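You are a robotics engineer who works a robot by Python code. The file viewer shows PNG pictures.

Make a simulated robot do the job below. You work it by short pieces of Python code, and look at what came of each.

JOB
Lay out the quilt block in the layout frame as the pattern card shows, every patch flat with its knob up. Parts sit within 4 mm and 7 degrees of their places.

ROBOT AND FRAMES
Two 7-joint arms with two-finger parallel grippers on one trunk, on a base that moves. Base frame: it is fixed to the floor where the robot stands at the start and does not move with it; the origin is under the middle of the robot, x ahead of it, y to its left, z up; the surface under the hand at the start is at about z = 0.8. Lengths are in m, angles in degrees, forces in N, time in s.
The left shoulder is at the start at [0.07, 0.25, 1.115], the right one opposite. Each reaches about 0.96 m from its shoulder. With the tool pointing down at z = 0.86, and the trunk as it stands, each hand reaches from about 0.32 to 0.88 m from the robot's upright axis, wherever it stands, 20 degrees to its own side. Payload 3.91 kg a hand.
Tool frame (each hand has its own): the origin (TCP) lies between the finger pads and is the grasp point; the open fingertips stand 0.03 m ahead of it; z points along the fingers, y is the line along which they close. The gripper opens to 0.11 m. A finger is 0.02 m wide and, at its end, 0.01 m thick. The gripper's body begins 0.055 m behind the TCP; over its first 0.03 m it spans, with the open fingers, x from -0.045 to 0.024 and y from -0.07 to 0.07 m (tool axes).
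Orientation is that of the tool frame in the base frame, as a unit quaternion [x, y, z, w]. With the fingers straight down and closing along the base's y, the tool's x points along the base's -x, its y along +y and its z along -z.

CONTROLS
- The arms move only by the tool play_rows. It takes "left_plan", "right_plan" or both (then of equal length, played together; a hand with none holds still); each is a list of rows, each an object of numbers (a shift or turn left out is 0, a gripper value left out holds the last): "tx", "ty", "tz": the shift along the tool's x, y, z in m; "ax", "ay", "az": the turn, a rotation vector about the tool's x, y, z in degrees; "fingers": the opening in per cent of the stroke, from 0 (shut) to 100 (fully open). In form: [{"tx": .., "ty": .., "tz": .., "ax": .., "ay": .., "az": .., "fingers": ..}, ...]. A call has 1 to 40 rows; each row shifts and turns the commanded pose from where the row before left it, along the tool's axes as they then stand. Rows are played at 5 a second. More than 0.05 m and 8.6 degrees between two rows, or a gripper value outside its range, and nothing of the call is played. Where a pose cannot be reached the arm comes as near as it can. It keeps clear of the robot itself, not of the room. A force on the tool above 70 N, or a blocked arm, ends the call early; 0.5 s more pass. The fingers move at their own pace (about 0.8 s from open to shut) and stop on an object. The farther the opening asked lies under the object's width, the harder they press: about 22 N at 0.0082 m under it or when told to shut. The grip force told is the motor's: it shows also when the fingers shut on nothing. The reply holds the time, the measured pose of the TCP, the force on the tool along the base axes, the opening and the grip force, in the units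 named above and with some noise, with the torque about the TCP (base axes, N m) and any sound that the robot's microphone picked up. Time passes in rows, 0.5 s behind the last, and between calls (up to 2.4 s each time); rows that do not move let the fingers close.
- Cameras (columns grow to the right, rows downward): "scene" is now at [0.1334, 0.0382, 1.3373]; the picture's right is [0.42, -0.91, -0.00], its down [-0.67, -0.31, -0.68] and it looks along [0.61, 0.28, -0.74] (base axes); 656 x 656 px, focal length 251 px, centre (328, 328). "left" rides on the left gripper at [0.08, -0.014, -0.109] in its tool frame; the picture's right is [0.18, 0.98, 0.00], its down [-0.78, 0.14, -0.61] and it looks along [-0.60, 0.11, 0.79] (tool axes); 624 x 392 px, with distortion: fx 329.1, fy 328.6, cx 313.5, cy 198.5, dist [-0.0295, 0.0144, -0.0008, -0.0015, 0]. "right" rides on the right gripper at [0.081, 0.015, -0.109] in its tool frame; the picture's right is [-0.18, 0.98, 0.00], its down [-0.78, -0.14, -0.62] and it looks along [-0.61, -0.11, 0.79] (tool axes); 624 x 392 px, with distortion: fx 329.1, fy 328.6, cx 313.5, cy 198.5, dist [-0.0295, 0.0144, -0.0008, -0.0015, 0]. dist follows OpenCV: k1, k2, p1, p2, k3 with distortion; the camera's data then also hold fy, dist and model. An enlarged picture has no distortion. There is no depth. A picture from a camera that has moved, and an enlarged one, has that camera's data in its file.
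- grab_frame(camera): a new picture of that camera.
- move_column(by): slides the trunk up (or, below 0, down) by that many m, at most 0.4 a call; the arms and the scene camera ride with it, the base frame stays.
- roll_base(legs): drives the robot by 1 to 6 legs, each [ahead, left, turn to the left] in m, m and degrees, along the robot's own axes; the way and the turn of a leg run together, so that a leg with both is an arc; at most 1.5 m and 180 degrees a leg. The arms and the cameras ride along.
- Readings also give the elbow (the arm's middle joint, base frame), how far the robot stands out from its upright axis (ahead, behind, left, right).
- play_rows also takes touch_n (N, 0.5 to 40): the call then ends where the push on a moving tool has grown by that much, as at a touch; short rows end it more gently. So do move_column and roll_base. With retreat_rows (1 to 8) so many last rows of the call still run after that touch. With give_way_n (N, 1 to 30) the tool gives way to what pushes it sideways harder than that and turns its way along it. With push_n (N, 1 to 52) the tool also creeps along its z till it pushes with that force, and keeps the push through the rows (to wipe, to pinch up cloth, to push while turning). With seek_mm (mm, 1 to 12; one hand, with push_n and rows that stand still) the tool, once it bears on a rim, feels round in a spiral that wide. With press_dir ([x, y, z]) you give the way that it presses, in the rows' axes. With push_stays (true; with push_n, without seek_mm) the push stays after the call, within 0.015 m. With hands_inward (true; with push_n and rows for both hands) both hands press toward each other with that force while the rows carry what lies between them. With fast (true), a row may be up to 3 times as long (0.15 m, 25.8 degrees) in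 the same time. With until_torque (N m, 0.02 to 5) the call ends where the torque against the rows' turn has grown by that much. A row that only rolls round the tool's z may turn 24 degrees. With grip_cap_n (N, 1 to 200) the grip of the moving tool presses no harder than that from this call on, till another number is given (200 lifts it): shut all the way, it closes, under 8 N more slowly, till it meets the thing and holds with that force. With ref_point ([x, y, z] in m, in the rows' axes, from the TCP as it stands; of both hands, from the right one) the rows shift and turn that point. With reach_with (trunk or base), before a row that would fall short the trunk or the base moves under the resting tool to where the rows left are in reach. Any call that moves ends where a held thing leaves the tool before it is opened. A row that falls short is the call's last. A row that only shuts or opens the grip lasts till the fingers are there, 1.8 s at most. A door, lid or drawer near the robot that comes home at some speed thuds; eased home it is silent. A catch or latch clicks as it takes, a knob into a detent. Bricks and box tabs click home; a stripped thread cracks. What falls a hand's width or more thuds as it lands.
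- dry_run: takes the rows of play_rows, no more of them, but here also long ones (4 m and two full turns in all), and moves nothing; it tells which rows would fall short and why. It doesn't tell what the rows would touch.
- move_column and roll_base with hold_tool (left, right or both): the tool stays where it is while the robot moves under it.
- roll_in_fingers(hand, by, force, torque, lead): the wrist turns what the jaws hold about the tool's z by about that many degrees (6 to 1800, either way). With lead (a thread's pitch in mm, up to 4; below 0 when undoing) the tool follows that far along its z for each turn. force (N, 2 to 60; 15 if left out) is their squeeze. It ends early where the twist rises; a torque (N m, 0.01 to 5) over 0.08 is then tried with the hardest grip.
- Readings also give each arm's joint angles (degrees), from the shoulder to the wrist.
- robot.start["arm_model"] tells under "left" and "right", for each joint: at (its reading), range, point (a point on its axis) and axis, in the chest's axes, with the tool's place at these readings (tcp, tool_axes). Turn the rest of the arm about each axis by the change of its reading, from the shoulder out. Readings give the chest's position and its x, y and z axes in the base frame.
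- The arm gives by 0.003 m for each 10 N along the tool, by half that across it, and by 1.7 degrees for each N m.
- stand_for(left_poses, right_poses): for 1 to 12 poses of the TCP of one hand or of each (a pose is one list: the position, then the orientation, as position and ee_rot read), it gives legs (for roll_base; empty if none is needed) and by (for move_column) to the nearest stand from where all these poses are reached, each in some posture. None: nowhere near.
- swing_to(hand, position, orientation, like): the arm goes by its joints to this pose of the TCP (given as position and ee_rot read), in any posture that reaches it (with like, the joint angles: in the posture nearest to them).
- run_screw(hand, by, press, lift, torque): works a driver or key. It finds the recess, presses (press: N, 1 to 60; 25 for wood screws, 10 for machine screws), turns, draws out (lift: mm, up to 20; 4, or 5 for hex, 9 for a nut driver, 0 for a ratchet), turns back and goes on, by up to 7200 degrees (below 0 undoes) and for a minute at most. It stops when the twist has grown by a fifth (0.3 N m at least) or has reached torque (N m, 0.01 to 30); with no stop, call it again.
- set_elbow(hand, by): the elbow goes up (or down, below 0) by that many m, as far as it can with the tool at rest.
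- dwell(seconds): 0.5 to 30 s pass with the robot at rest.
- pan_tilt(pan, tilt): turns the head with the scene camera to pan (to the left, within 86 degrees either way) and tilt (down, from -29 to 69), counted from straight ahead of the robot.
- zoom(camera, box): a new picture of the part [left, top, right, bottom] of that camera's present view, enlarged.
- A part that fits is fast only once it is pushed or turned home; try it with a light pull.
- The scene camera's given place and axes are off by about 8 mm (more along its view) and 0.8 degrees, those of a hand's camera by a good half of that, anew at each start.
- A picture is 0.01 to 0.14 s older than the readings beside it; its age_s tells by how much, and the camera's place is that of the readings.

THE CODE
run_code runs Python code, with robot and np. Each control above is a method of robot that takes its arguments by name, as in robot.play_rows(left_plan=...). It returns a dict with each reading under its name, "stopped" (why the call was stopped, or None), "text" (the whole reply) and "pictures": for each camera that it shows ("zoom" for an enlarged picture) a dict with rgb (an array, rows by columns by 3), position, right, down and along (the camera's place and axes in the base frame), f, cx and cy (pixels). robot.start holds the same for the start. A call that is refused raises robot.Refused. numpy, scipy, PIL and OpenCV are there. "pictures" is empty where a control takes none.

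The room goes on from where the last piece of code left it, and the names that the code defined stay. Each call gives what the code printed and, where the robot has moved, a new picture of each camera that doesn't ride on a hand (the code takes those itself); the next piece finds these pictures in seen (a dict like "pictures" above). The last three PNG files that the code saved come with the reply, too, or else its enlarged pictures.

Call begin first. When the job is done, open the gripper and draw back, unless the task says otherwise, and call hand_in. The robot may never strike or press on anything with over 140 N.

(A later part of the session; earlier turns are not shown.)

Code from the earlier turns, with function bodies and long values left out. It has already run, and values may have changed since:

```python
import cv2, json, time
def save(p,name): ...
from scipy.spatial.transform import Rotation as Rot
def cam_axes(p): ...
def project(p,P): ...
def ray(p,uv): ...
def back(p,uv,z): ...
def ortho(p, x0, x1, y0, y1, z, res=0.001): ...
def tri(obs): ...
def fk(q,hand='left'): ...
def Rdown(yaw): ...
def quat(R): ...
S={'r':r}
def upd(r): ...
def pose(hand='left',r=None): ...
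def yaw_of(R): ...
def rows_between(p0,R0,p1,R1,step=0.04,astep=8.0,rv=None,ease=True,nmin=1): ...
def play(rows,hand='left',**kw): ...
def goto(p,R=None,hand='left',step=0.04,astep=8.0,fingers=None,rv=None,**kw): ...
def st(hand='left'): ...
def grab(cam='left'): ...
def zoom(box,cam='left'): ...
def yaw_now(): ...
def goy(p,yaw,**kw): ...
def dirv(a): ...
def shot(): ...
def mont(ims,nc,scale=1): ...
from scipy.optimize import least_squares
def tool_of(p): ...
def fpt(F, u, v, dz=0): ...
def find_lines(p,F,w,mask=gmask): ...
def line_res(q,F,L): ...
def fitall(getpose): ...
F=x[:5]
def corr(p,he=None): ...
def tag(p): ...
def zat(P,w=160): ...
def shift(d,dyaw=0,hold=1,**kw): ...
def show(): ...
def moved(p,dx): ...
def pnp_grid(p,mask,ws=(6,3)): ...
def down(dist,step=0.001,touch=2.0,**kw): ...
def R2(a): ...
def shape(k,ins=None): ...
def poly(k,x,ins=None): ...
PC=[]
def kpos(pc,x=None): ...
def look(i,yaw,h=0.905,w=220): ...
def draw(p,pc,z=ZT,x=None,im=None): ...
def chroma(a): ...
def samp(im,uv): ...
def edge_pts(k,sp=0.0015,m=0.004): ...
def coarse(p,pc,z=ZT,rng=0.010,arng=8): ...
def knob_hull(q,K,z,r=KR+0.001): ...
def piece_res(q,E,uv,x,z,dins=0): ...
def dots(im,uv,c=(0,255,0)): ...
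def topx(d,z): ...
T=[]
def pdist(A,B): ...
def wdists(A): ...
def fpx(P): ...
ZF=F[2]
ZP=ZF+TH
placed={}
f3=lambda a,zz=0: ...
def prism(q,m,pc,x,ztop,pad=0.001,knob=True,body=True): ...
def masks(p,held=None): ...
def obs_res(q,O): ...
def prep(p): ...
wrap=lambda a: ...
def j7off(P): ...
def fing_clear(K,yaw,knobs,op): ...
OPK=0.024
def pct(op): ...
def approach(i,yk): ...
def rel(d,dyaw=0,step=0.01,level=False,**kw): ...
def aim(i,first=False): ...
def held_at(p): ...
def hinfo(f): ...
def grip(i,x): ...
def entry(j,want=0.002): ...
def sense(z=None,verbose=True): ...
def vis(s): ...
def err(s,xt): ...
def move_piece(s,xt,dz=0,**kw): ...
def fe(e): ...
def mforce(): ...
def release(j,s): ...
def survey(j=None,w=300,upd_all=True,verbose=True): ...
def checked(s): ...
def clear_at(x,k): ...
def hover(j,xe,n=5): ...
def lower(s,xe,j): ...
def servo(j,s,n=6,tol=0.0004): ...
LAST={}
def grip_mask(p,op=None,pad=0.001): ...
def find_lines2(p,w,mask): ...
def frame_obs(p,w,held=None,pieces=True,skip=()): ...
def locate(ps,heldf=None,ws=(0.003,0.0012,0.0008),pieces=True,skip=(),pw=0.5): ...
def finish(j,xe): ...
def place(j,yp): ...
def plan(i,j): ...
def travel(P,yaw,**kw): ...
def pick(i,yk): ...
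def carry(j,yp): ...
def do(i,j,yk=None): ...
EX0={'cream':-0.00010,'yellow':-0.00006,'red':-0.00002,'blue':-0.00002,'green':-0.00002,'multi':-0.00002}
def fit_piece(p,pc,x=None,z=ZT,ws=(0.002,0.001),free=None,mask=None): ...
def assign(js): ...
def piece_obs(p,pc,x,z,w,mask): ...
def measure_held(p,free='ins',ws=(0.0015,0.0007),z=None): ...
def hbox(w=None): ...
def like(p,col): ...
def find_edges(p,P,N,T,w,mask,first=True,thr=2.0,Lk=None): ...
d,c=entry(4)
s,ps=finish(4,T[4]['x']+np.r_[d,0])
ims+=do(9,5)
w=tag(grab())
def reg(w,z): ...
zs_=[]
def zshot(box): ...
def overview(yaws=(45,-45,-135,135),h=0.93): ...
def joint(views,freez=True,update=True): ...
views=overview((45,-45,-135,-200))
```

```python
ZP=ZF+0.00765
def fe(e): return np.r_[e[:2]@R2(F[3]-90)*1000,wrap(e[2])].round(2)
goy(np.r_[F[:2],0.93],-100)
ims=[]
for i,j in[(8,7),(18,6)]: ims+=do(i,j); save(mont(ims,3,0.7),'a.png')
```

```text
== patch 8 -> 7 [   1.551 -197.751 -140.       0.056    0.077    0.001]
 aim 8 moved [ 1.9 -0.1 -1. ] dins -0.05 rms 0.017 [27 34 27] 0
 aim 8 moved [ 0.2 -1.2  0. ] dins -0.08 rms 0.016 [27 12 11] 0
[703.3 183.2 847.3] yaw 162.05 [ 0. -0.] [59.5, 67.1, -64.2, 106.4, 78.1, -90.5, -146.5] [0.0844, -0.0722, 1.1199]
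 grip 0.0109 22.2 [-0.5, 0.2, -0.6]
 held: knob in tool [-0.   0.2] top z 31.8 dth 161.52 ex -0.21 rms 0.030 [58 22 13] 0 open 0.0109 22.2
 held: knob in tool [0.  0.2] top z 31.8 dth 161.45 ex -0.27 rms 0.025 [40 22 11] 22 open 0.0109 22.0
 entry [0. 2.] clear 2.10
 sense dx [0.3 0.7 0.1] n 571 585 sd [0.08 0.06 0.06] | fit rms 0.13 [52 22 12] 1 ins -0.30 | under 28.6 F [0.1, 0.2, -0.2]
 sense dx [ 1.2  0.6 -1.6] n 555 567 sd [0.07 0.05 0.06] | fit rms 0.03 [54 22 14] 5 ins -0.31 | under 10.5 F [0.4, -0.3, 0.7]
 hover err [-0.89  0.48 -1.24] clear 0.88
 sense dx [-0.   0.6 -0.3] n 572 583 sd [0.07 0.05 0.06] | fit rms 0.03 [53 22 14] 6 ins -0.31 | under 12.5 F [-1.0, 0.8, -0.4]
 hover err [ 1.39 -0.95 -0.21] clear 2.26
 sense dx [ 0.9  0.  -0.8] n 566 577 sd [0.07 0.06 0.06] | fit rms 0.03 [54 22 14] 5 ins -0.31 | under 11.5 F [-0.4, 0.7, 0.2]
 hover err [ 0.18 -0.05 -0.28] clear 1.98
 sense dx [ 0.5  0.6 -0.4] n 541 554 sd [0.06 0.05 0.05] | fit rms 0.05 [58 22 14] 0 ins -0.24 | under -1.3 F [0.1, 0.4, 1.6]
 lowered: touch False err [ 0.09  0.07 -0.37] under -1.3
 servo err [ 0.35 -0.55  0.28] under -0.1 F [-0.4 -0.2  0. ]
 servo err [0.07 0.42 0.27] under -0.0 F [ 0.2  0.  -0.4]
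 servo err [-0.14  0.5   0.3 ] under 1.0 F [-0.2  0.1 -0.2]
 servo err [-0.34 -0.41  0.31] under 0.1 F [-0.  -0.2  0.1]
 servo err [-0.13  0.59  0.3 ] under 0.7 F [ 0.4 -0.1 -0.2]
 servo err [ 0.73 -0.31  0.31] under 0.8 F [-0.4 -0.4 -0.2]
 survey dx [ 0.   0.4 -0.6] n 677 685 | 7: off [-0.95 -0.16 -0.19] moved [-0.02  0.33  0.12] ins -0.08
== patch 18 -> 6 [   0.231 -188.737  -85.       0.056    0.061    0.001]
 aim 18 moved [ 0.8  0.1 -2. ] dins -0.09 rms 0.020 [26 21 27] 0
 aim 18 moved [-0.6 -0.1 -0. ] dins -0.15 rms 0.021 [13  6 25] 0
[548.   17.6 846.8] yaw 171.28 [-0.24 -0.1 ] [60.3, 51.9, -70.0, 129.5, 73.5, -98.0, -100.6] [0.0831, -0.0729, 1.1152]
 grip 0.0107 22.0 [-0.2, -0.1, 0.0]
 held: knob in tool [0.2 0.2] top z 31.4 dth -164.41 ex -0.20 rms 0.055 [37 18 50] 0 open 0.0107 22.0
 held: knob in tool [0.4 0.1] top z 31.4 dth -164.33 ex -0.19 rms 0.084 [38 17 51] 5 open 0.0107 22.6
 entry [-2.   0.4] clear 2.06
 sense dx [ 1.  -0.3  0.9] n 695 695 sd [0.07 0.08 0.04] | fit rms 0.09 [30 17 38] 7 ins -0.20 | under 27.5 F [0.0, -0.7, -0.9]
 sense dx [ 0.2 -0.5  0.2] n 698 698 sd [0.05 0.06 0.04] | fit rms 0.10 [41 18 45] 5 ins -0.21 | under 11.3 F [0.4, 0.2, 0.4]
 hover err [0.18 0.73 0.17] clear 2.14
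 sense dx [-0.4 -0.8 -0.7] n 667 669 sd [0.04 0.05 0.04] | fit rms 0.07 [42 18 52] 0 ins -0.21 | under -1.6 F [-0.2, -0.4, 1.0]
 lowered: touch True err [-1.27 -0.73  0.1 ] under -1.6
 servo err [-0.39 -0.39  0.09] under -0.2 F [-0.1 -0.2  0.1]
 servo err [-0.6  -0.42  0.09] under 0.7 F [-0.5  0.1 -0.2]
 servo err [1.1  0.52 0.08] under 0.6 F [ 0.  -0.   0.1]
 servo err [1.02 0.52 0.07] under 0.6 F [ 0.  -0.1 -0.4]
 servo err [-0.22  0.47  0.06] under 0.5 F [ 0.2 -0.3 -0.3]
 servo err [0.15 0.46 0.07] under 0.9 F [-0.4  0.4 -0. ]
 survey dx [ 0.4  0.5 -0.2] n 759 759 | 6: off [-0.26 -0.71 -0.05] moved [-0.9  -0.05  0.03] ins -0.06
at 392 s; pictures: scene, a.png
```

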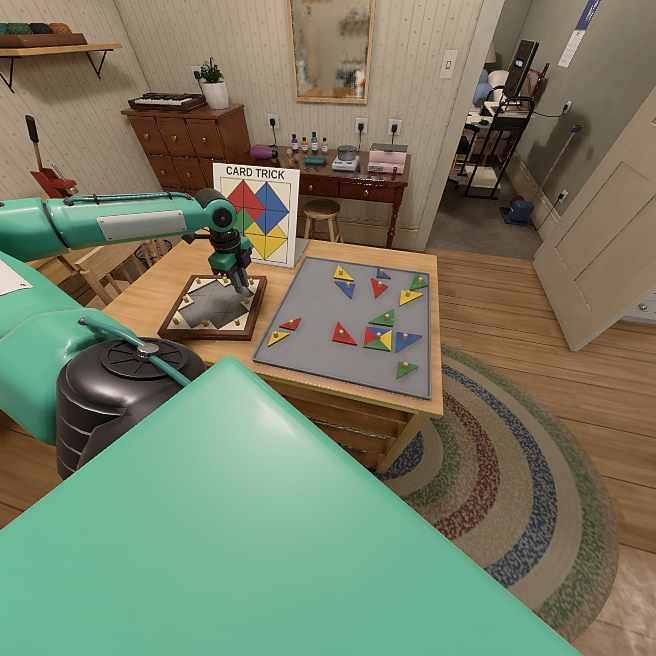

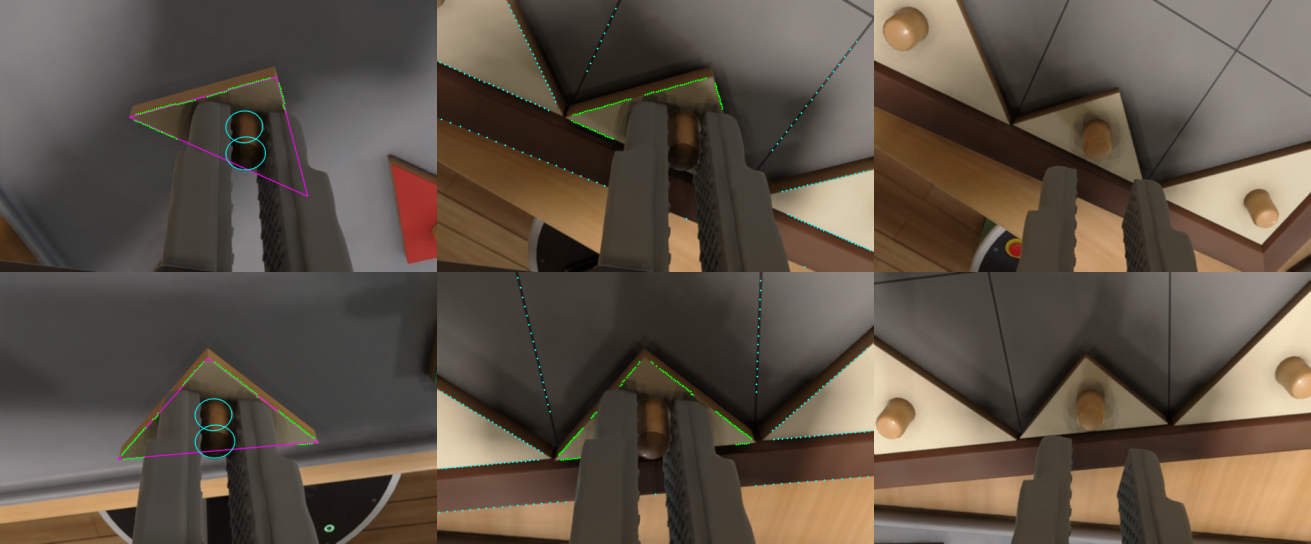

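```python
ZT=0.8163
def coarse_(p,pc): return coarse(p,pc,z=ZT)
def aim(i,first=False):
    pc=PC[i]; p=zat(np.r_[pc['x'][:2],ZT],290)
    x=coarse(p,pc,z=ZT,rng=0.012)[0] if first else pc['x']
    f=fit_piece(p,pc,x,z=ZT,ws=(0.003,0.0015,0.001),free='ins'); f['p']=p
    print(' aim',i,'moved',((f['x']-pc['x'])*[1000,1000,1]).round(1),'dins %.2f rms %.3f'%(f['ex']*1000,f['rms']),f['n'],f['nb'])
    return f
def servo(j,s,u,n=5,over=0.0006):
    xt=T[j]['x']; v_=np.array([-u[1],u[0]])
    for it in range(n+1):
        e=err(s,xt); Fm=mforce(); ea=e[:2]@u; el=e[:2]@v_; fp=-Fm[:2]@u
        if it and (ea<0.0003 or fp>2.0) and ea<0.001 and abs(el)<0.0006 and abs(e[2])<0.45 and s['zt']-ZP<0.0011: break
        if it==n: break
        if np.linalg.norm(Fm[:2])>6: print(' side force',Fm); break
        g=[1,.7,.6,.5,.5,.5][it]; al=ea+over if (it==0 or (ea>0.0003 and fp<2)) else (0 if ea>-0.0003 else ea*0.5)
        xx=s['x']+np.r_[u*al*max(g,.8)+v_*el*g,e[2]*g if abs(e[2])>0.3 else 0]
        dz=-(s['zt']-ZP)*g+0.0002*g+max(0,Fm[2]-1)*0.00025
        ee=xx-s['x']; tp=s['z']['tp'][:2]; dd=np.r_[xx[:2]+R2(ee[2])@(tp-s['x'][:2])-tp,dz+0.0008]
        p,R=pose(); rows=rows_between(p,R,p+dd,Rot.from_euler('z',ee[2],degrees=True).as_matrix()@R,0.0015,6,ease=False)
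        v=R.T@np.array([0,0,-0.0008]); rows+=[dict(tx=float(v[0]),ty=float(v[1]),tz=float(v[2])),{},{},{}]
        play(rows); s=checked(sense(verbose=False)); print(' servo err',fe(err(s,xt)),'under %.1f'%((s['zt']-ZP)*1000),'F',mforce().round(1))
    return s
def lower(s,xe,j):
    e=err(s,xe); h=s['zt']-ZP; xx=s['x']+e*0.6
    if abs(e[2])<0.35: xx[2]=s['x'][2]
    move_piece(s,xx,-(h-0.0105))
    p,R=pose(); d=R.T@np.array([0,0,-0.001]); r=upd(robot.play_rows(left_plan=[dict(tx=float(d[0]),ty=float(d[1]),tz=float(d[2]))]*15,touch_n=2.5))
    s=checked(sense()); print(' lowered: touch',bool(r['stopped']),'err',fe(err(s,xe)),'under %.1f'%((s['zt']-ZP)*1000)); s['touch']=bool(r['stopped']); return s
def finish(j,xe):
    s=hover(j,xe)
    for attempt in range(3):
        s=lower(s,xe,j); LAST['s']=s
        if s['zt']-ZP<0.0022: break
        print(' NOT DOWN'); rel([0,0,ZP+0.013-s['zt']]); s=hover(j,xe)
    else: raise RuntimeError('did not go in')
    if (s['touch'] and s['zt']-ZP<0.0015) or s['zt']<ZP: s=checked(sense(z=ZP+0.0001,verbose=False))
    u=T[j]['x'][:2]-xe[:2]; u/=np.linalg.norm(u)
    s=servo(j,s,u); LAST['s']=s
    assert np.linalg.norm(err(s,T[j]['x'])[:2])<0.0015 and s['zt']-ZP<0.0018,'not in place'
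    release(j,s); return s,survey(j)
A=assign([8,9,10,11,16,17,18,19]); print(A)
ims=[]
for i,j,_ in A[:2]: ims+=do(i,j); save(mont(ims,3,0.7),'a.png')
```

```text
[(5, 8, np.float64(0.9)), (15, 9, np.float64(0.0)), (3, 10, np.float64(0.92)), (1, 11, np.float64(-0.1)), (14, 16, np.float64(-0.29)), (4, 17, np.float64(0.0)), (6, 18, np.float64(-0.11)), (10, 19, np.float64(1.15))]
== patch 5 -> 8 [ 0.903 84.805 35.     0.018  0.035  0.029]
 aim 5 moved [ 2.5 -1.7 -0.9] dins 0.15 rms 0.071 [38 40 41] 0
 aim 5 moved [-0.  -0.1 -0.1] dins 0.08 rms 0.065 [15 30 41] 0
[833.3  57.1 848.3] yaw 84.89 [-0.08 -0.08] [64.5, 39.0, -58.1, 76.9, 67.2, -99.1, 130.3] [0.0846, -0.0717, 1.1162]
 grip 0.0107 21.7 [0.0, 0.1, -0.4]
 held: knob in tool [-1.5 -0.2] top z 31.4 dth -148.48 ex -0.01 rms 0.071 [93 53 93] 0 open 0.0107 21.7
 held: knob in tool [-1.5 -0.2] top z 31.4 dth -148.43 ex 0.09 rms 0.066 [93 52 93] 3 open 0.0107 22.8
 entry [ 1.7 -1.1] clear 1.33
goy err [ 0.8  1.2 -4.1] [-0.01 -0.32  0.16] [52.4, 75.1, -49.7, 110.4, 82.4, -96.1, 131.4]
 sense dx [-0.2  0.7 -0.3] n 671 674 sd [0.07 0.07 0.06] | fit rms 0.08 [91 48 93] 5 ins -0.00 | under 28.4 F [-0.6, -0.6, -0.4]
 sense dx [ 0.4 -0.1  0.4] n 672 673 sd [0.05 0.06 0.05] | fit rms 0.09 [92 53 93] 0 ins 0.01 | under 12.7 F [0.0, -0.1, -0.6]
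 hover err [-1.44 -1.29  0.08] clear -0.63
 sense dx [0.  0.6 0.6] n 665 666 sd [0.05 0.06 0.05] | fit rms 0.10 [92 54 93] 0 ins -0.01 | under 12.6 F [-0.1, 0.0, -0.5]
 hover err [0.82 0.07 0.03] clear 0.88
 sense dx [ 1.3  0.6 -0.5] n 647 649 sd [0.05 0.05 0.05] | fit rms 0.07 [91 53 93] 0 ins -0.13 | under -0.6 F [-0.6, 0.3, 1.4]
 lowered: touch True err [0.94 0.63 0.2 ] under -0.6
 servo err [ 0.03 -0.03  0.17] under 0.4 F [ 0.6  0.1 -0.5]
 survey dx [-0.6 -0.2 -0. ] n 782 820 | 0: off [-0.68  0.8  -0.12] moved [-0.4  -0.11 -0.05] ins -0.13 ; 8: off [-1.15  1.05 -0.09] moved [-0.08 -0.02  0.07] ins 0.12
== patch 15 -> 9 [   0.002 -120.053  -20.       0.024    0.039    0.029]
 aim 15 moved [-1.1 -0.8 -0.4] dins 0.09 rms 0.049 [41 34 41] 0
 aim 15 moved [-1.4 -1.3 -0. ] dins 0.03 rms 0.038 [41 24 24] 0
[658.7 -64.5 845.7] yaw -120.25 [0.1  0.06] [66.8, 37.4, -71.9, 105.6, 73.0, -98.1, -41.2] [0.0837, -0.0728, 1.1164]
 grip 0.0107 22.4 [0.2, 0.1, 0.2]
 held: knob in tool [ 0.8 -0.3] top z 29.7 dth 177.57 ex 0.19 rms 0.066 [93 54 93] 0 open 0.0107 22.4
 held: knob in tool [ 0.8 -0.4] top z 29.7 dth 177.64 ex 0.34 rms 0.080 [93 47 92] 7 open 0.0107 21.4
 entry [-1.4 -1.4] clear 1.38
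 sense dx [ 1.  -0.2 -0.6] n 719 719 sd [0.07 0.07 0.06] | fit rms 0.09 [93 48 90] 4 ins 0.38 | under 29.0 F [0.0, 1.1, -0.9]
 sense dx [-1.2  0.3 -1. ] n 708 708 sd [0.06 0.06 0.05] | fit rms 0.06 [93 44 91] 10 ins 0.33 | under 12.1 F [-0.2, 0.8, -0.6]
 hover err [-1.23  0.17  0.21] clear 0.54
 sense dx [ 0.8  0.1 -0.7] n 708 708 sd [0.06 0.06 0.05] | fit rms 0.05 [93 39 92] 12 ins 0.32 | under 12.2 F [-0.5, 0.1, -0.3]
 hover err [-0.41  0.4  -0.22] clear 1.15
 sense dx [-0.1  0.  -1. ] n 674 674 sd [0.05 0.06 0.05] | fit rms 0.07 [93 50 93] 2 ins 0.01 | under 0.8 F [0.3, -0.4, 0.8]
 lowered: touch True err [-0.13 -0.27 -0.27] under 0.8
 servo err [ 0.47 -0.37 -0.43] under 0.4 F [-2.7 -1.1  1. ]
 survey dx [-0.2 -0.3  0.2] n 790 820 | 1: off [0.79 0.62 0.12] moved [-0.14  0.35  0.19] ins -0.10 ; 9: off [0.55 1.37 0.26] moved [-0.03 -0.05 -0.16] ins 0.11
at 449 s; pictures: scene, a.png
```

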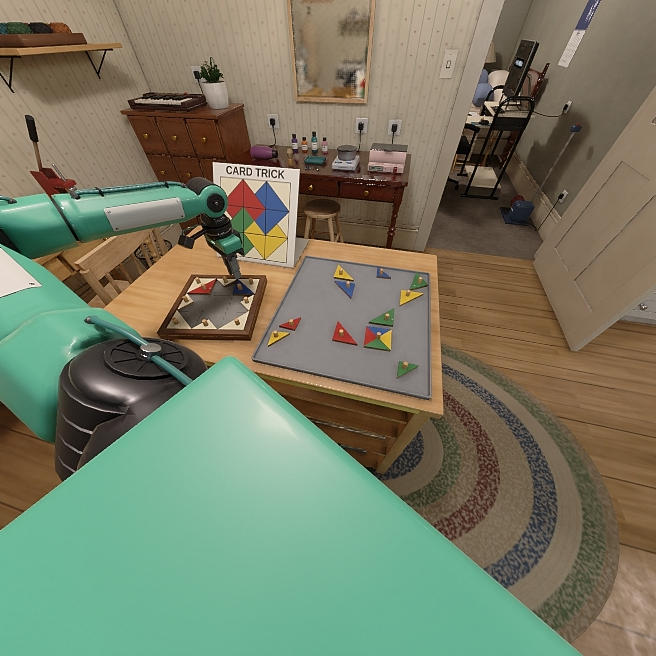

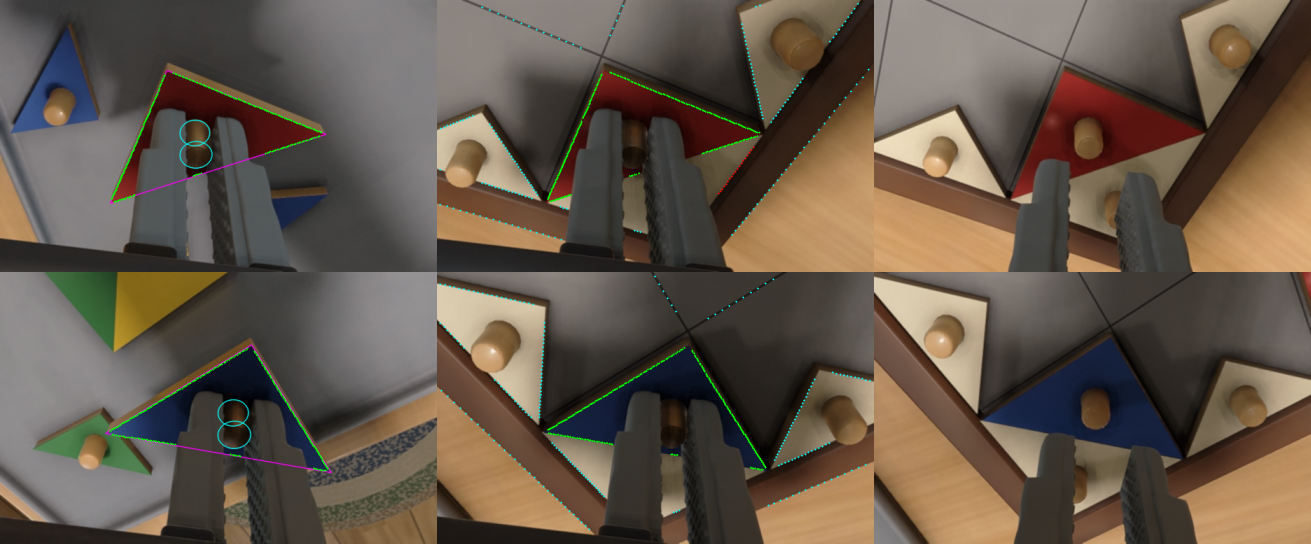

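```python
EX0.update(red=0.0001,blue=0.0001,green=0.0001,multi=0.00005,yellow=0.0)
def frame_obs(p,w,held=None,pieces=True,skip=(),_f=frame_obs):
    O=_f(p,w,held,pieces,skip)
    for j,pc in placed.items():
        m=O[:,7]==10+j; old=0.00013 if pc['col'] in('cream','yellow') else 0.00005
        O[m,3:5]+=O[m,5:7]*(-EX0[pc['col']]-old)
    return O
print(S['r']['left_elbow'])
print(robot.dry_run(left_plan=rows_between(*pose(),np.array([0.68,0.24,0.905]),Rdown(0),0.3,60)+rows_between(np.array([0.68,0.24,0.905]),Rdown(0),np.r_[kpos(PC[3]),0.846],Rdown(0),0.5,60))['text'])
ims=[]
for i,j,_ in A[2:4]: ims+=do(i,j); save(mont(ims,3,0.7),'a.png'); print(S['r']['left_elbow'])
```

```text
[0.274, 0.5452, 1.1578]
every row is in reach
== patch 3 -> 10 [  0.916  55.922 125.      0.018   0.049   0.029]
 aim 3 moved [-0.9 -2.3 -0.5] dins 0.24 rms 0.050 [40 42 41] 0
 aim 3 moved [-0.4  0.4 -0.1] dins 0.12 rms 0.064 [14 28 41] 0
[904.4 -50.1 846.1] yaw 55.79 [-0.05 -0.15] [73.6, 19.4, -63.1, 47.7, 64.3, -94.4, 94.5] [0.0848, -0.074, 1.118]
 grip 0.0105 21.9 [0.8, 0.1, 0.0]
 held: knob in tool [ 3.2 -0.2] top z 29.3 dth -147.91 ex 0.19 rms 0.076 [93 59 93] 0 open 0.0105 21.9
 held: knob in tool [ 3.3 -0.2] top z 29.3 dth -147.91 ex 0.37 rms 0.046 [92 58 92] 0 open 0.0105 21.5
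 entry [0.6 1.4] clear 0.85
 sense dx [-0.2  0.   0.3] n 727 727 sd [0.07 0.07 0.06] | fit rms 0.08 [92 58 92] 1 ins 0.29 | under 27.2 F [-0.2, 0.7, -0.2]
 sense dx [-0.2  1.   0. ] n 702 703 sd [0.06 0.05 0.05] | fit rms 0.08 [93 59 93] 0 ins 0.21 | under 13.1 F [0.6, -0.2, 0.4]
 hover err [ 1.09  0.9  -0.03] clear -0.26
 sense dx [-0.1  0.7  0.1] n 704 706 sd [0.06 0.05 0.05] | fit rms 0.08 [93 59 93] 1 ins 0.20 | under 11.9 F [-0.1, -0.1, -0.3]
 hover err [0.93 0.84 0.45] clear -0.24
 sense dx [ 0.1  0.4 -0.2] n 719 720 sd [0.06 0.05 0.05] | fit rms 0.07 [93 59 93] 1 ins 0.23 | under 11.9 F [-0.2, 1.2, 0.1]
 hover err [-0.26 -1.55 -0.15] clear -0.08
 sense dx [-0.4  0.6 -0. ] n 706 707 sd [0.06 0.05 0.05] | fit rms 0.08 [93 58 93] 1 ins 0.22 | under 11.8 F [1.4, 0.3, -0.2]
 hover err [-0.43  0.44 -0.11] clear 0.29
 sense dx [ 1.2 -1.2 -0.9] n 671 673 sd [0.06 0.06 0.05] | fit rms 0.07 [93 59 93] 0 ins 0.13 | under 0.6 F [0.4, -0.1, 1.3]
 lowered: touch True err [-0.21  0.3   0.04] under 0.6
 servo err [ 0.09  0.27 -0.01] under 0.3 F [2.2 0.6 0.6]
 survey dx [ 0.1 -0.6 -0.4] n 785 855 | 2: off [-0.88 -0.84 -0.06] moved [-0.31 -0.17 -0.03] ins -0.08 ; 10: off [-1.19 -1.25  0.02] moved [-0.05  0.07  0.  ] ins 0.13
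[0.1519, 0.5139, 1.2783]
== patch 1 -> 11 [  -0.098  -27.962 -105.       0.024    0.036    0.029]
 aim 1 moved [ 3.4 -1.1 -0.4] dins 0.07 rms 0.017 [41 33 33] 0
 aim 1 moved [0.6 0.9 0. ] dins 0.02 rms 0.018 [41 28 21] 0
[842.5 195.8 847.5] yaw -28.13 [-0.17  0.28] [60.1, 50.3, -52.4, 75.8, 68.3, -98.0, 4.6] [0.0865, -0.0726, 1.1171]
 grip 0.0106 21.8 [-0.2, 0.8, -0.4]
 held: knob in tool [ 0.2 -0. ] top z 31.3 dth 172.44 ex -0.22 rms 0.036 [93 50 75] 0 open 0.0106 21.8
 held: knob in tool [ 0.2 -0.1] top z 31.3 dth 172.35 ex -0.11 rms 0.073 [93 50 79] 0 open 0.0106 22.1
 entry [-1.8  0.8] clear 1.04
 sense dx [ 0.1  0.6 -0.3] n 614 622 sd [0.08 0.07 0.07] | fit rms 0.13 [93 42 61] 23 ins -0.11 | under 29.5 F [-0.4, 0.4, -0.6]
 sense dx [0.4 0.2 0. ] n 699 714 sd [0.06 0.06 0.06] | fit rms 0.09 [93 51 77] 5 ins -0.12 | under 11.5 F [-0.1, 0.1, 0.1]
 hover err [ 0.97  0.73 -0.14] clear 0.26
 sense dx [0.6 0.5 0.4] n 740 751 sd [0.06 0.06 0.05] | fit rms 0.09 [93 51 74] 4 ins -0.10 | under 12.6 F [-0.5, -0.4, -0.4]
 hover err [-0.28 -0.4  -0.09] clear 0.66
 sense dx [0.6 0.3 0.1] n 691 696 sd [0.05 0.05 0.05] | fit rms 0.06 [93 51 79] 0 ins -0.22 | under -1.0 F [1.0, 0.2, 0.3]
 lowered: touch True err [-1.22 -0.17 -0.19] under -1.0
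 servo err [-0.23  0.08 -0.24] under 0.1 F [ 0.  -0.  -0.3]
 survey dx [ 0.1 -0.   1.5] n 799 820 | 3: off [ 0.89 -0.8   0.14] moved [ 0.19 -0.2  -0.08] ins -0.08 ; 11: off [ 1.33 -1.12  0.12] moved [ 0.05  0.01 -0.13] ins 0.04
[0.2066, 0.5322, 1.2388]
at 517 s; pictures: scene, a.png
```

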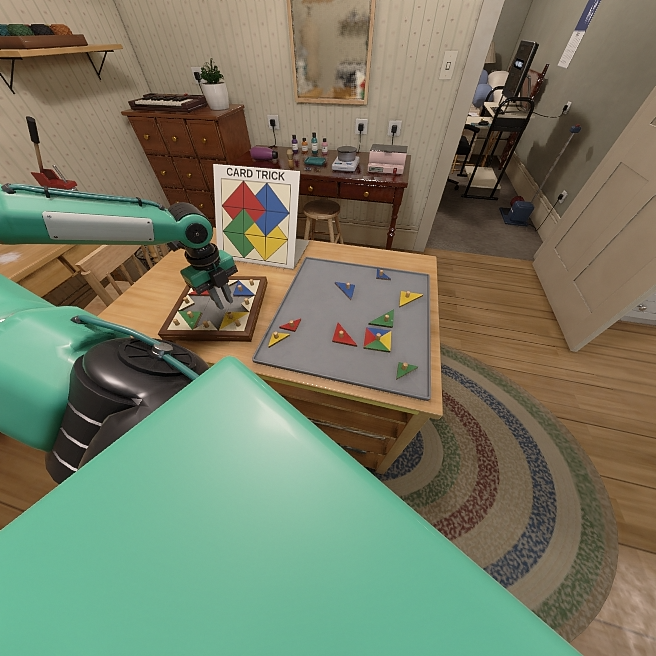

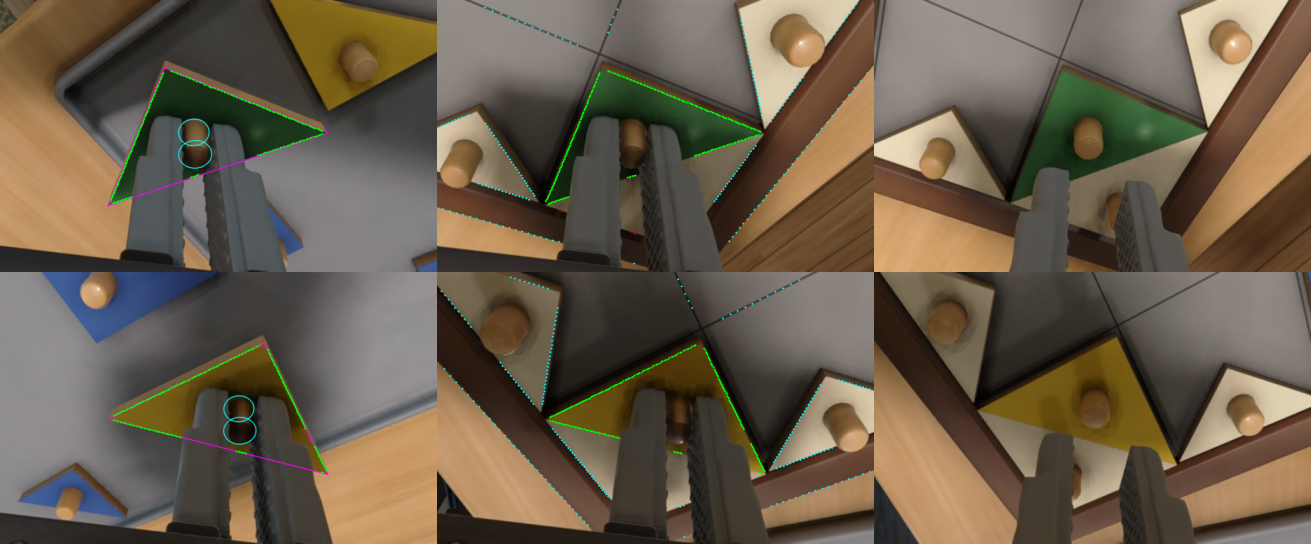

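```python
def wiggle(dd,dyaw=0,hold=1):
    p,R=pose(); rows=rows_between(p,R,p+np.asarray(dd)+[0,0,0.0008],Rot.from_euler('z',dyaw,degrees=True).as_matrix()@R,0.004,6,ease=False)
    v=R.T@np.array([0,0,-0.0008]); return play(rows+[dict(tx=float(v[0]),ty=float(v[1]),tz=float(v[2]))]+[{}]*hold)
def hover(j,xe,n=10,hz=0.012):
    s=checked(sense()); c0=clear_at(xe,T[j]['k'])
    move_piece(s,xe,ZP+hz-s['zt'],level=True)
    for it in range(n):
        s=checked(sense(verbose=False)); e=err(s,xe); c=clear_at(s['x'],T[j]['k'])
        print(' hover err',fe(e),'clear %.2f of %.2f'%(c*1000,c0*1000),'under %.1f'%((s['zt']-ZP)*1000))
        if (c>min(0.0011,c0-0.0004) and np.linalg.norm(e[:2])<0.0013) or it==n-1: break
        g=max(0.3,1/(it+1.5)); xx=s['x']+e*g; xx[2]=s['x'][2]+(e[2] if abs(e[2])>0.3 else 0)
        ee=xx-s['x']; tp=s['z']['tp'][:2]; wiggle(np.r_[xx[:2]+R2(ee[2])@(tp-s['x'][:2])-tp,(ZP+hz-s['zt'])*g],ee[2])
    return s
i,j=12,13; pl=plan(i,j); print(np.round(pl,3)); a=pick(i,pl[1]); xe=carry(j,pl[2]); s=hover(j,xe)
r=upd(robot.move_column(by=-0.009,touch_n=3)); print(r['stopped'],r['chest position']); s2=checked(sense()); print(fe(s2['x']-s['x']),(s2['zt']-s['zt'])*1000)
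save(mont([a[1],vis(s)[1],vis(s2)[1]],3,0.7),'a.png')
```

```text
[ 2.143 44.466 15.     0.008  0.023  0.015]
 aim 12 moved [ 0.6 -0.4  0.1] dins 0.09 rms 0.057 [27 23 27] 0
 aim 12 moved [ 1.   0.5 -0. ] dins -0.01 rms 0.053 [18  7 19] 0
[579.1 233.3 845.2] yaw 44.16 [-0.13  0.32] [35.7, 85.0, -47.9, 126.8, 79.2, -83.1, 99.9] [0.0831, -0.0716, 1.1195]
 grip 0.0104 22.0 [0.4, -0.2, 0.1]
 held: knob in tool [ 0.5 -0.1] top z 29.6 dth -172.23 ex 0.07 rms 0.053 [46 16 38] 0 open 0.0104 22.0
 held: knob in tool [ 0.6 -0.2] top z 29.6 dth -172.26 ex 0.20 rms 0.032 [45 16 42] 0 open 0.0104 22.1
 entry [ 4.2 -1.7] clear 2.04
 sense dx [-0.1 -0.6  0.2] n 830 880 sd [0.06 0.06 0.07] | fit rms 0.07 [44 16 40] 0 ins 0.17 | under 26.6 F [-0.3, 0.1, -0.5]
 hover err [-1.03  1.6   0.24] clear 2.04 of 2.04 under 13.2
 hover err [-1.06  0.53  0.27] clear 2.50 of 2.04 under 11.5
None [0.0845, -0.0721, 1.1088]
 sense dx [ 0.4  0.3 -0.3] n 656 673 sd [0.05 0.05 0.06] | fit rms 0.07 [46 16 41] 0 ins 0.16 | under 3.2 F [-0.3, 0.3, 0.4]
[ 0.08  0.2  -0.01] -8.307060529594402
at 534 s; pictures: scene, a.png
```

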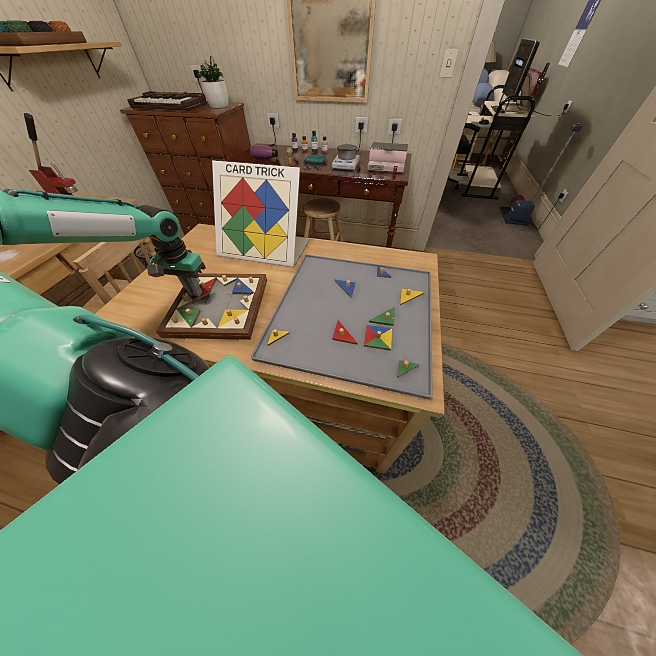

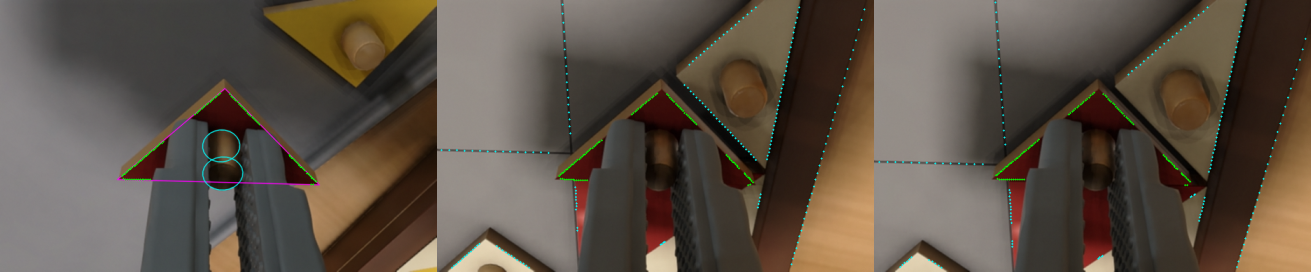

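```python
def settle(j,s,xe):
    p,R=pose(); d=R.T@np.array([0,0,-0.001]); n=int(np.ceil((s['zt']-ZP)*1000))+4
    r=upd(robot.play_rows(left_plan=[dict(tx=float(d[0]),ty=float(d[1]),tz=float(d[2]))]*n,touch_n=2.5))
    s=checked(sense()); LAST['s']=s; print(' set down: touch',bool(r['stopped']),'err',fe(err(s,xe)),'under %.1f'%((s['zt']-ZP)*1000))
    assert s['zt']-ZP<0.0022,'not down'
    if (r['stopped'] and s['zt']-ZP<0.0015) or s['zt']<ZP: s=checked(sense(z=ZP+0.0001,verbose=False))
    u=T[j]['x'][:2]-xe[:2]
    if np.linalg.norm(u)>0.0006 and j!=20: s=servo(j,s,u/np.linalg.norm(u))
    LAST['s']=s
    assert np.linalg.norm(err(s,T[j]['x'])[:2])<0.0016 and s['zt']-ZP<0.0018,'not in place'
    release(j,s)
    dz=1.117-S['r']['chest position'][2]
    if dz>0.005: upd(robot.move_column(by=float(min(dz,0.03))))
    return s,survey(j)
def finish(j,xe):
    for attempt in range(3):
        s=hover(j,xe)
        r=upd(robot.move_column(by=float(-(s['zt']-ZP-0.0025)),touch_n=3)); s2=checked(sense()); LAST['s']=s2
        print(' column: stopped',r['stopped'],'drift',fe(s2['x']-s['x']),'under %.1f'%((s2['zt']-ZP)*1000))
        if s2['zt']-ZP<0.0048 and not r['stopped'] and S['r']['left_force'][2]<2.5: break
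        print(' NOT IN'); upd(robot.move_column(by=float(ZP+0.014-s2['zt'])))
    else: raise RuntimeError('did not go in')
    return settle(j,s2,xe)
s,ps=settle(j,s2,xe); ims=[vis(s)[0],vis(s)[1],ps[1]]
ims+=do(16,14); save(mont(ims,3,0.7),'a.png')
```

```text
sense dx [-0.5  0.6 -0.7] n 638 654 sd [0.05 0.05 0.06] | fit rms 0.08 [46 16 40] 0 ins 0.05 | under -0.1 F [1.1, -0.2, 0.7]
 set down: touch True err [-1.46  0.68  0.29] under -0.1
 servo err [ 0.7  -0.09  0.32] under 0.6 F [ 0.6 -1.5  0.1]
 survey dx [ 1.   1.2 -0.1] n 985 1188 | 9: off [0.33 1.19 0.34] moved [-0.23 -0.18  0.07] ins 0.03 ; 13: off [-1.46  1.3  -0.66] moved [ 0.14 -0.09 -0.33] ins 0.11
== patch 16 -> 14 [ -0.085  -9.821 -50.      0.009   0.144   0.021]
 aim 16 moved [-1.7 -0.  -0.1] dins -0.00 rms 0.022 [27 37  8] 0
Traceback (most recent call last):
  File "code46", line 26, in <module>
    ims+=do(16,14); save(mont(ims,3,0.7),'a.png')
         ~~^^^^^^^
  File "code35", line 30, in do
    a=pick(i,yk); s,ps=place(j,yp); return [a[1],vis(s)[1],ps[1]['rgb']]
  File "code35", line 14, in pick
    f=aim(i,True); assert f['rms']<0.12 and (f['n']>8).sum()>=3 and f['nb']<0.3*f['n'].sum() and abs(f['ex'])<0.0006,'poor fit'
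                          ^^^^^^^^^^^^^^^^^^^^^^^^^^^^^^^^^^^^^^^^^^^^^^^^^^^^^^^^^^^^^^^^^^^^^^^^^^^^^^^^^^^^^^^^^^
AssertionError: poor fit
at 545 s; pictures: scene, 791_zoom.png, 797_zoom.png, 799_zoom.png
```

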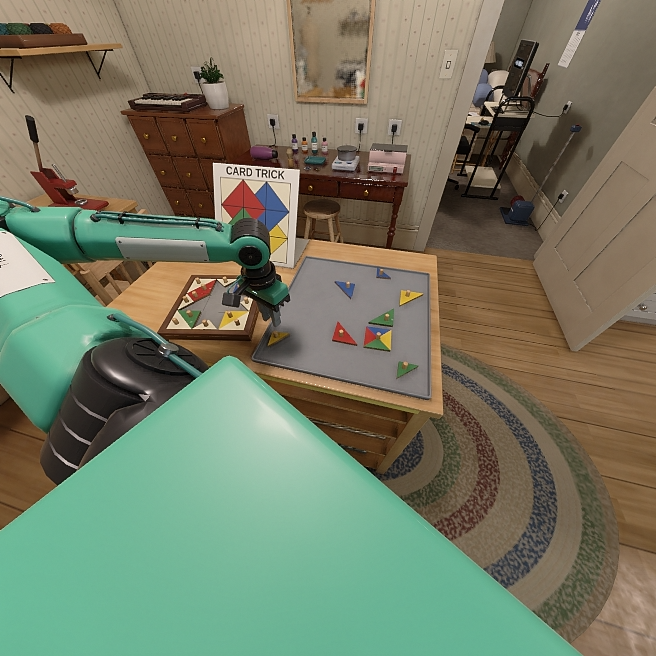

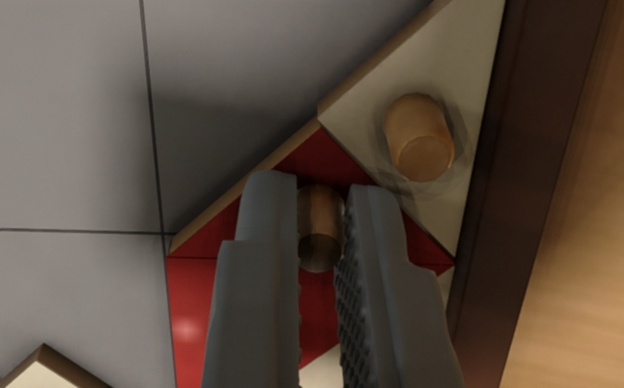

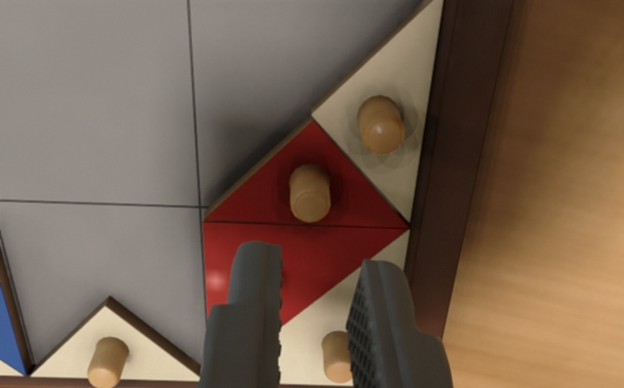

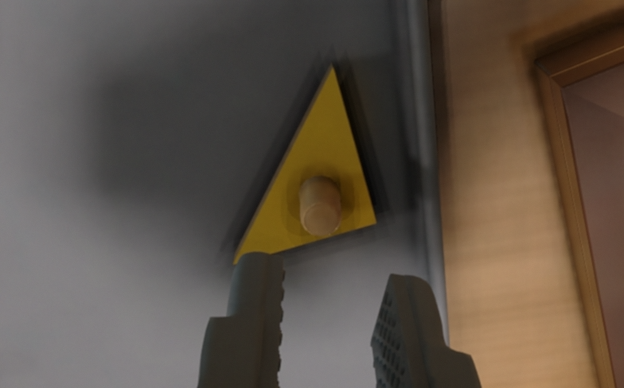

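```python
def pick(i,yk):
    pc=PC[i]; p0,_=pose()
    if p0[2]<0.89: goy([p0[0],p0[1],0.905],yaw_now())
    travel(np.r_[kpos(pc),0.90],yk,fingers=pct(OPK))
    f=aim(i,True); assert f['rms']<0.13 and (f['n']>15).sum()>=2 and f['nb']<0.3*f['n'].sum() and abs(f['ex'])<0.0006,'poor fit'
    pc['x']=f['x']; p,R=pose(); rel(np.r_[kpos(pc)-p[:2],0.868-p[2]],level=True); f=aim(i)
    assert f['rms']<0.13 and np.linalg.norm(f['x'][:2]-pc['x'][:2])<0.005,'poor fit 2'
    return grip(i,f['x'])
ims=[]
for i,j in[(16,14),(19,15)]: ims+=do(i,j); save(mont(ims,3,0.7),'a.png'); print(S['r']['left_elbow'])
```

```text
== patch 16 -> 14 [ -0.085  -9.821 -50.      0.009   0.144   0.021]
 aim 16 moved [-2.4 -0.6 -0.1] dins 0.03 rms 0.023 [27 36  7] 0
 aim 16 moved [-0.9  0.2  0.1] dins 0.03 rms 0.021 [25 24  7] 0
[525.2 251.9 846.7] yaw -9.76 [0.12 0.1 ] [34.6, 95.9, -52.3, 134.8, 80.6, -74.0, 47.2] [0.0849, -0.0714, 1.1144]
 grip 0.0105 21.7 [0.1, 0.1, -0.4]
 held: knob in tool [-0.6 -0.1] top z 30.3 dth 72.28 ex 0.06 rms 0.044 [40 47  3] 0 open 0.0105 21.7
 held: knob in tool [-0.5 -0.2] top z 30.3 dth 72.19 ex 0.20 rms 0.035 [40 46  4] 0 open 0.0105 21.6
 entry [-4.6  1.9] clear 2.12
 sense dx [-0.6  0.7 -0.7] n 980 1036 sd [0.05 0.06 0.05] | fit rms 0.03 [40 48  4] 0 ins 0.11 | under 28.3 F [-0.3, 0.1, -0.1]
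 hover err [-0.04 -0.05 -0.3 ] clear 1.89 of 2.12 under 11.0
 sense dx [-0.3  0.5 -0.1] n 822 870 sd [0.05 0.05 0.05] | fit rms 0.16 [39 47  4] 1 ins 0.09 | under 3.0 F [0.1, -0.4, 0.3]
 column: stopped None drift [ 0.06 -0.1   0.02] under 3.0
 sense dx [-1.2  0.8 -1.1] n 802 843 sd [0.05 0.05 0.05] | fit rms 0.07 [37 47  4] 4 ins -0.03 | under 0.1 F [0.1, 0.2, -0.1]
 set down: touch True err [-0.32 -0.63 -0.39] under 0.1
 servo err [-0.33  0.02  0.14] under 0.1 F [-0.1 -0.1  0.7]
 survey dx [0.5 0.5 0.4] n 1094 1235 | 11: off [ 1.21 -1.4   0.03] moved [-0.12 -0.27 -0.09] ins 0.11 ; 14: NO FIT (array([27, 36,  4]), 0, np.float64(0.06), np.float64(0.29))
[0.2335, 0.5416, 1.2155]
== patch 19 -> 15 [   0.792  -14.042 -135.       0.01     0.074    0.02 ]
 aim 19 moved [ 0.  -0.6 -0.3] dins 0.02 rms 0.025 [27 38  8] 0
 aim 19 moved [-0.4 -0.8 -0. ] dins 0.07 rms 0.025 [26 25  4] 0
[572.5 -84.1 848.2] yaw -13.78 [ 0.11 -0.01] [67.5, 36.0, -76.5, 117.6, 73.4, -98.1, 79.3] [0.0844, -0.0723, 1.1159]
 grip 0.0105 22.0 [0.1, 0.1, 0.0]
 held: knob in tool [-0.3  0.2] top z 31.8 dth 66.67 ex -0.04 rms 0.024 [40 57  7] 0 open 0.0105 22.0
 held: knob in tool [-0.3  0.1] top z 31.8 dth 66.63 ex 0.05 rms 0.036 [41 57  7] 0 open 0.0105 22.0
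 entry [1.9 4.6] clear 2.14
 sense dx [1.3 0.6 0.4] n 1009 1126 sd [0.07 0.06 0.05] | fit rms 0.05 [40 56  7] 0 ins 0.02 | under 27.6 F [-0.3, 0.3, 0.3]
 hover err [ 0.76 -0.37 -0.25] clear 1.52 of 2.14 under 12.4
 sense dx [-0.7  0.6  0.8] n 885 944 sd [0.05 0.05 0.05] | fit rms 0.03 [40 57  7] 0 ins -0.08 | under 2.5 F [0.1, -0.6, 0.7]
 column: stopped None drift [ 0.34  0.55 -0.06] under 2.5
 sense dx [ 1.1  0.7 -0.5] n 880 934 sd [0.05 0.05 0.05] | fit rms 0.03 [40 58  7] 0 ins -0.12 | under -1.8 F [-0.1, -1.1, 0.3]
 set down: touch True err [ 0.2  -0.63 -0.14] under -1.8
 servo err [ 0.39  0.66 -0.05] under 0.0 F [0.4 0.5 1.4]
 survey dx [ 0.  -0.5 -0.4] n 1114 1279 | 15: NO FIT (array([27, 13,  3]), 0, np.float64(0.08), np.float64(0.35))
[0.1254, 0.5374, 1.1884]
at 588 s; pictures: scene, a.png
```

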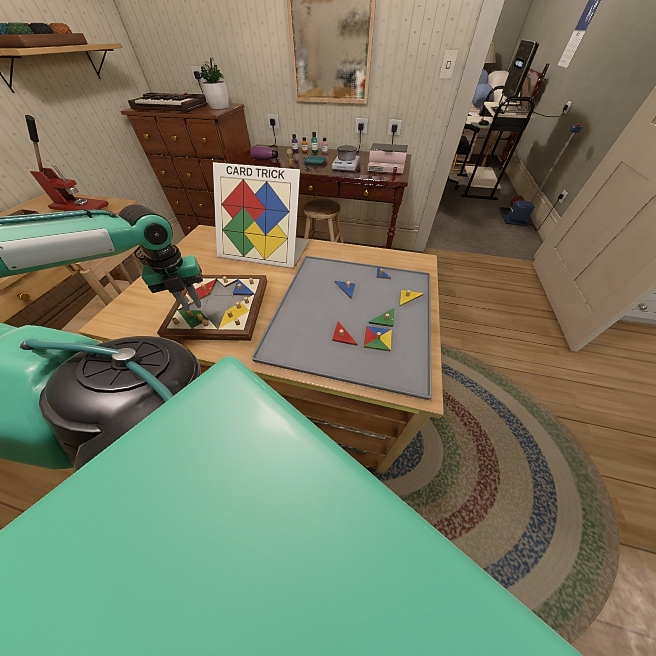

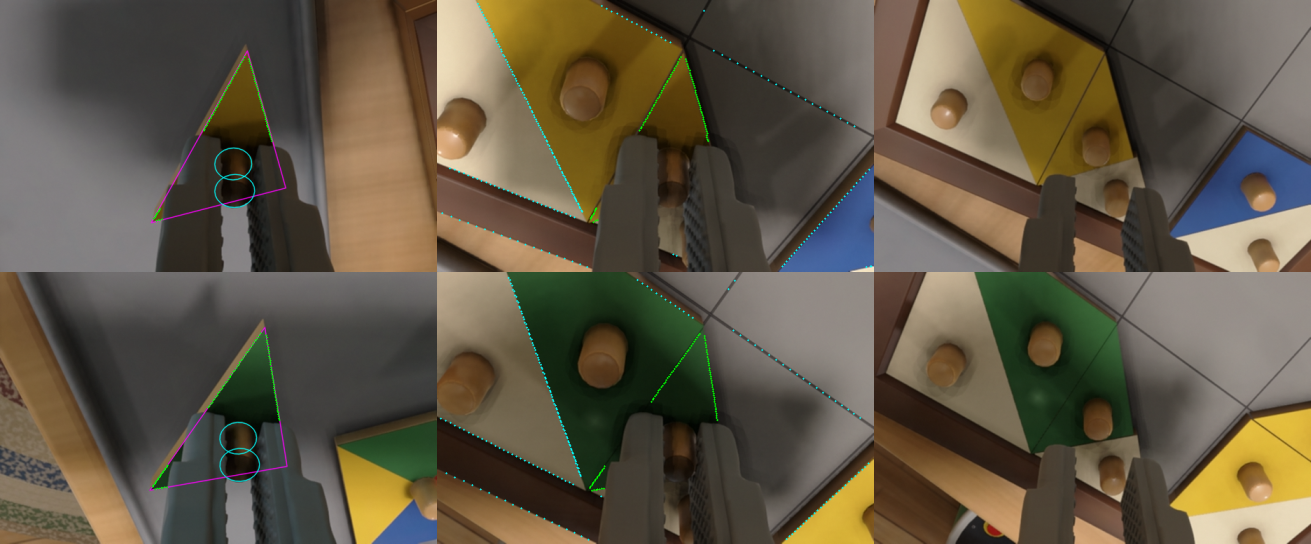

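```python
ims=do(2,12); save(mont(ims,3,0.7),'a.png')
p,_=pose(); goy([p[0],p[1],0.93],yaw_now())
views=overview((45,-45,-135,-200)); o=joint(views)
save(mont([v[0] for v in views],2),'b.png')
for j in(16,17,18,19): d,c=entry(j); print(j,(d@R2(F[3]-90)*1000).round(1),round(c*1000,2),round(clear_at(T[j]['x'],'L')*1000,2))
```

```text
== patch 2 -> 12 [ 0.214 73.885 35.     0.009  0.1    0.023]
 aim 2 moved [ 2.  -1.5 -2.4] dins 0.09 rms 0.027 [27 36  8] 0
 aim 2 moved [-0.1 -0.4  0.1] dins 0.17 rms 0.035 [26 24  6] 0
[897.5  74.5 848. ] yaw 73.90 [0. 0.] [74.3, 35.7, -70.1, 59.8, 73.6, -92.2, 110.3] [0.0852, -0.0729, 1.1144]
 grip 0.0106 21.6 [-0.5, 0.1, 0.2]
 held: knob in tool [ 0.7 -0.2] top z 31.6 dth 75.25 ex 0.10 rms 0.017 [44 40  0] 0 open 0.0106 21.6
 held: knob in tool [ 0.5 -0.2] top z 31.6 dth 75.29 ex 0.10 rms 0.024 [44 40  0] 0 open 0.0106 22.3
 entry [-2.2 -3.3] clear 1.98
goy err [ 1.5  4.5 -0.9] [-0.14  0.18 -0.  ] [65.5, 77.1, -64.8, 110.0, 85.5, -92.7, 120.4]
 sense dx [-0.5 -0.1 -0.2] n 1022 1178 sd [0.06 0.05 0.05] | fit rms 0.05 [44 40  0] 0 ins 0.10 | under 27.7 F [0.6, 0.0, 0.7]
 hover err [-0.17 -0.98 -0.35] clear 1.36 of 1.98 under 12.0
 sense dx [ 0.3  0.6 -0.2] n 884 995 sd [0.05 0.05 0.05] | fit rms 0.04 [44 40  0] 0 ins 0.10 | under 2.8 F [0.4, -0.3, -0.7]
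 column: stopped None drift [ 0.04 -0.32  0.  ] under 2.8
 sense dx [-0.1  0.4  0.7] n 865 972 sd [0.05 0.05 0.05] | fit rms 0.05 [44 40  1] 0 ins 0.08 | under 0.1 F [0.2, 0.7, 0.5]
 set down: touch True err [-0.71 -0.59 -0.39] under 0.1
 servo err [-0.21 -0.15  0.2 ] under 0.2 F [-0.  -0.1  0.3]
 survey dx [ 0.2 -0.2  0.4] n 1186 1434 | 9: off [1.18 1.16 0.1 ] moved [ 0.6  -0.11 -0.07] ins 0.23 ; 12: off [1.3  0.86 0.17] moved [-0.21 -0.19  0.38] ins 0.15
 view 68 [-0.2 -0.5  1.4] 2418 2940 [0.07 0.06 0.05]
goy err [ 0.9 -3.7  2.4] [-0.02 -0.11  0.06] [65.7, 114.3, -74.4, 112.7, 96.3, -79.8, -8.3]
 view -22 [ 0.7  1.3 -0.3] 2569 2990 [0.06 0.07 0.05]
goy err [ 1.   3.5 -2.8] [-0.06  0.1   0.  ] [67.0, 111.7, -75.0, 108.3, 95.9, -81.3, -100.2]
 view -112 [-0.4 -0.9  0.7] 2555 2993 [0.07 0.06 0.05]
 view -177 [ 1.1 -1.  -0.1] 2608 3063 [0.06 0.07 0.04]
0 cream off [-0.66  0.95 -0.13] moved [ 0.02  0.15 -0.01] dz -0.02 ins -0.16 n 258 med 0.03
2 cream off [-0.78 -0.84 -0.04] moved [ 0.03  0.13 -0.02] dz 0.24 ins -0.04 n 286 med 0.03
3 cream off [ 0.85 -0.74  0.08] moved [-0.07  0.04  0.03] dz 0.09 ins -0.08 n 257 med 0.05
1 cream off [0.91 0.64 0.07] moved [ 0.12 -0.04 -0.06] dz -0.02 ins -0.11 n 308 med 0.04
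4 cream off [0.25 0.79 0.05] moved [ 0.1   0.08 -0.08] dz -0.00 ins -0.05 n 215 med 0.04
5 cream off [-0.27  0.38  0.19] moved [ 0.03  0.   -0.06] dz 0.15 ins -0.06 n 242 med 0.03
7 cream off [-0.96 -0.16 -0.19] moved [-0.01 -0.   -0.  ] dz 0.11 ins -0.05 n 246 med 0.03
6 cream off [-0.24 -0.67 -0.02] moved [-0.    0.01  0.02] dz 0.03 ins -0.06 n 288 med 0.04
8 red off [-1.    1.3  -0.21] moved [0.06 0.08 0.02] dz 0.10 ins 0.21 n 455 med 0.07
9 blue off [ 1.27  1.18 -0.05] moved [ 0.09  0.02 -0.15] dz -0.13 ins 0.21 n 499 med 0.07
10 green off [-1.42 -1.11  0.01] moved [-0.05  0.16  0.05] dz 0.26 ins 0.25 n 475 med 0.05
11 yellow off [ 1.12 -1.3   0.01] moved [-0.08  0.01 -0.01] dz 0.14 ins 0.13 n 481 med 0.05
13 red off [-1.48  1.27 -0.51] moved [-0.02 -0.03  0.15] dz 0.18 ins -0.01 n 400 med 0.06
14 yellow off [ 1.32 -1.4  -0.05] moved [ 0.08 -0.08  0.09] dz 0.02 ins 0.09 n 442 med 0.03
15 green off [-1.65 -1.48  0.1 ] moved [0.05 0.07 0.04] dz 0.24 ins 0.14 n 372 med 0.04
12 blue off [ 1.4   0.91 -0.04] moved [ 0.1   0.05 -0.22] dz -0.02 ins 0.09 n 389 med 0.04
16 [ 1.3 -3.2] 2.09 0.27
17 [-3.2 -1.3] 1.99 0.27
18 [-1.   2.3] 1.97 0.27
19 [3.2 1.3] 2.05 0.27
at 631 s; pictures: scene, a.png, b.png
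```

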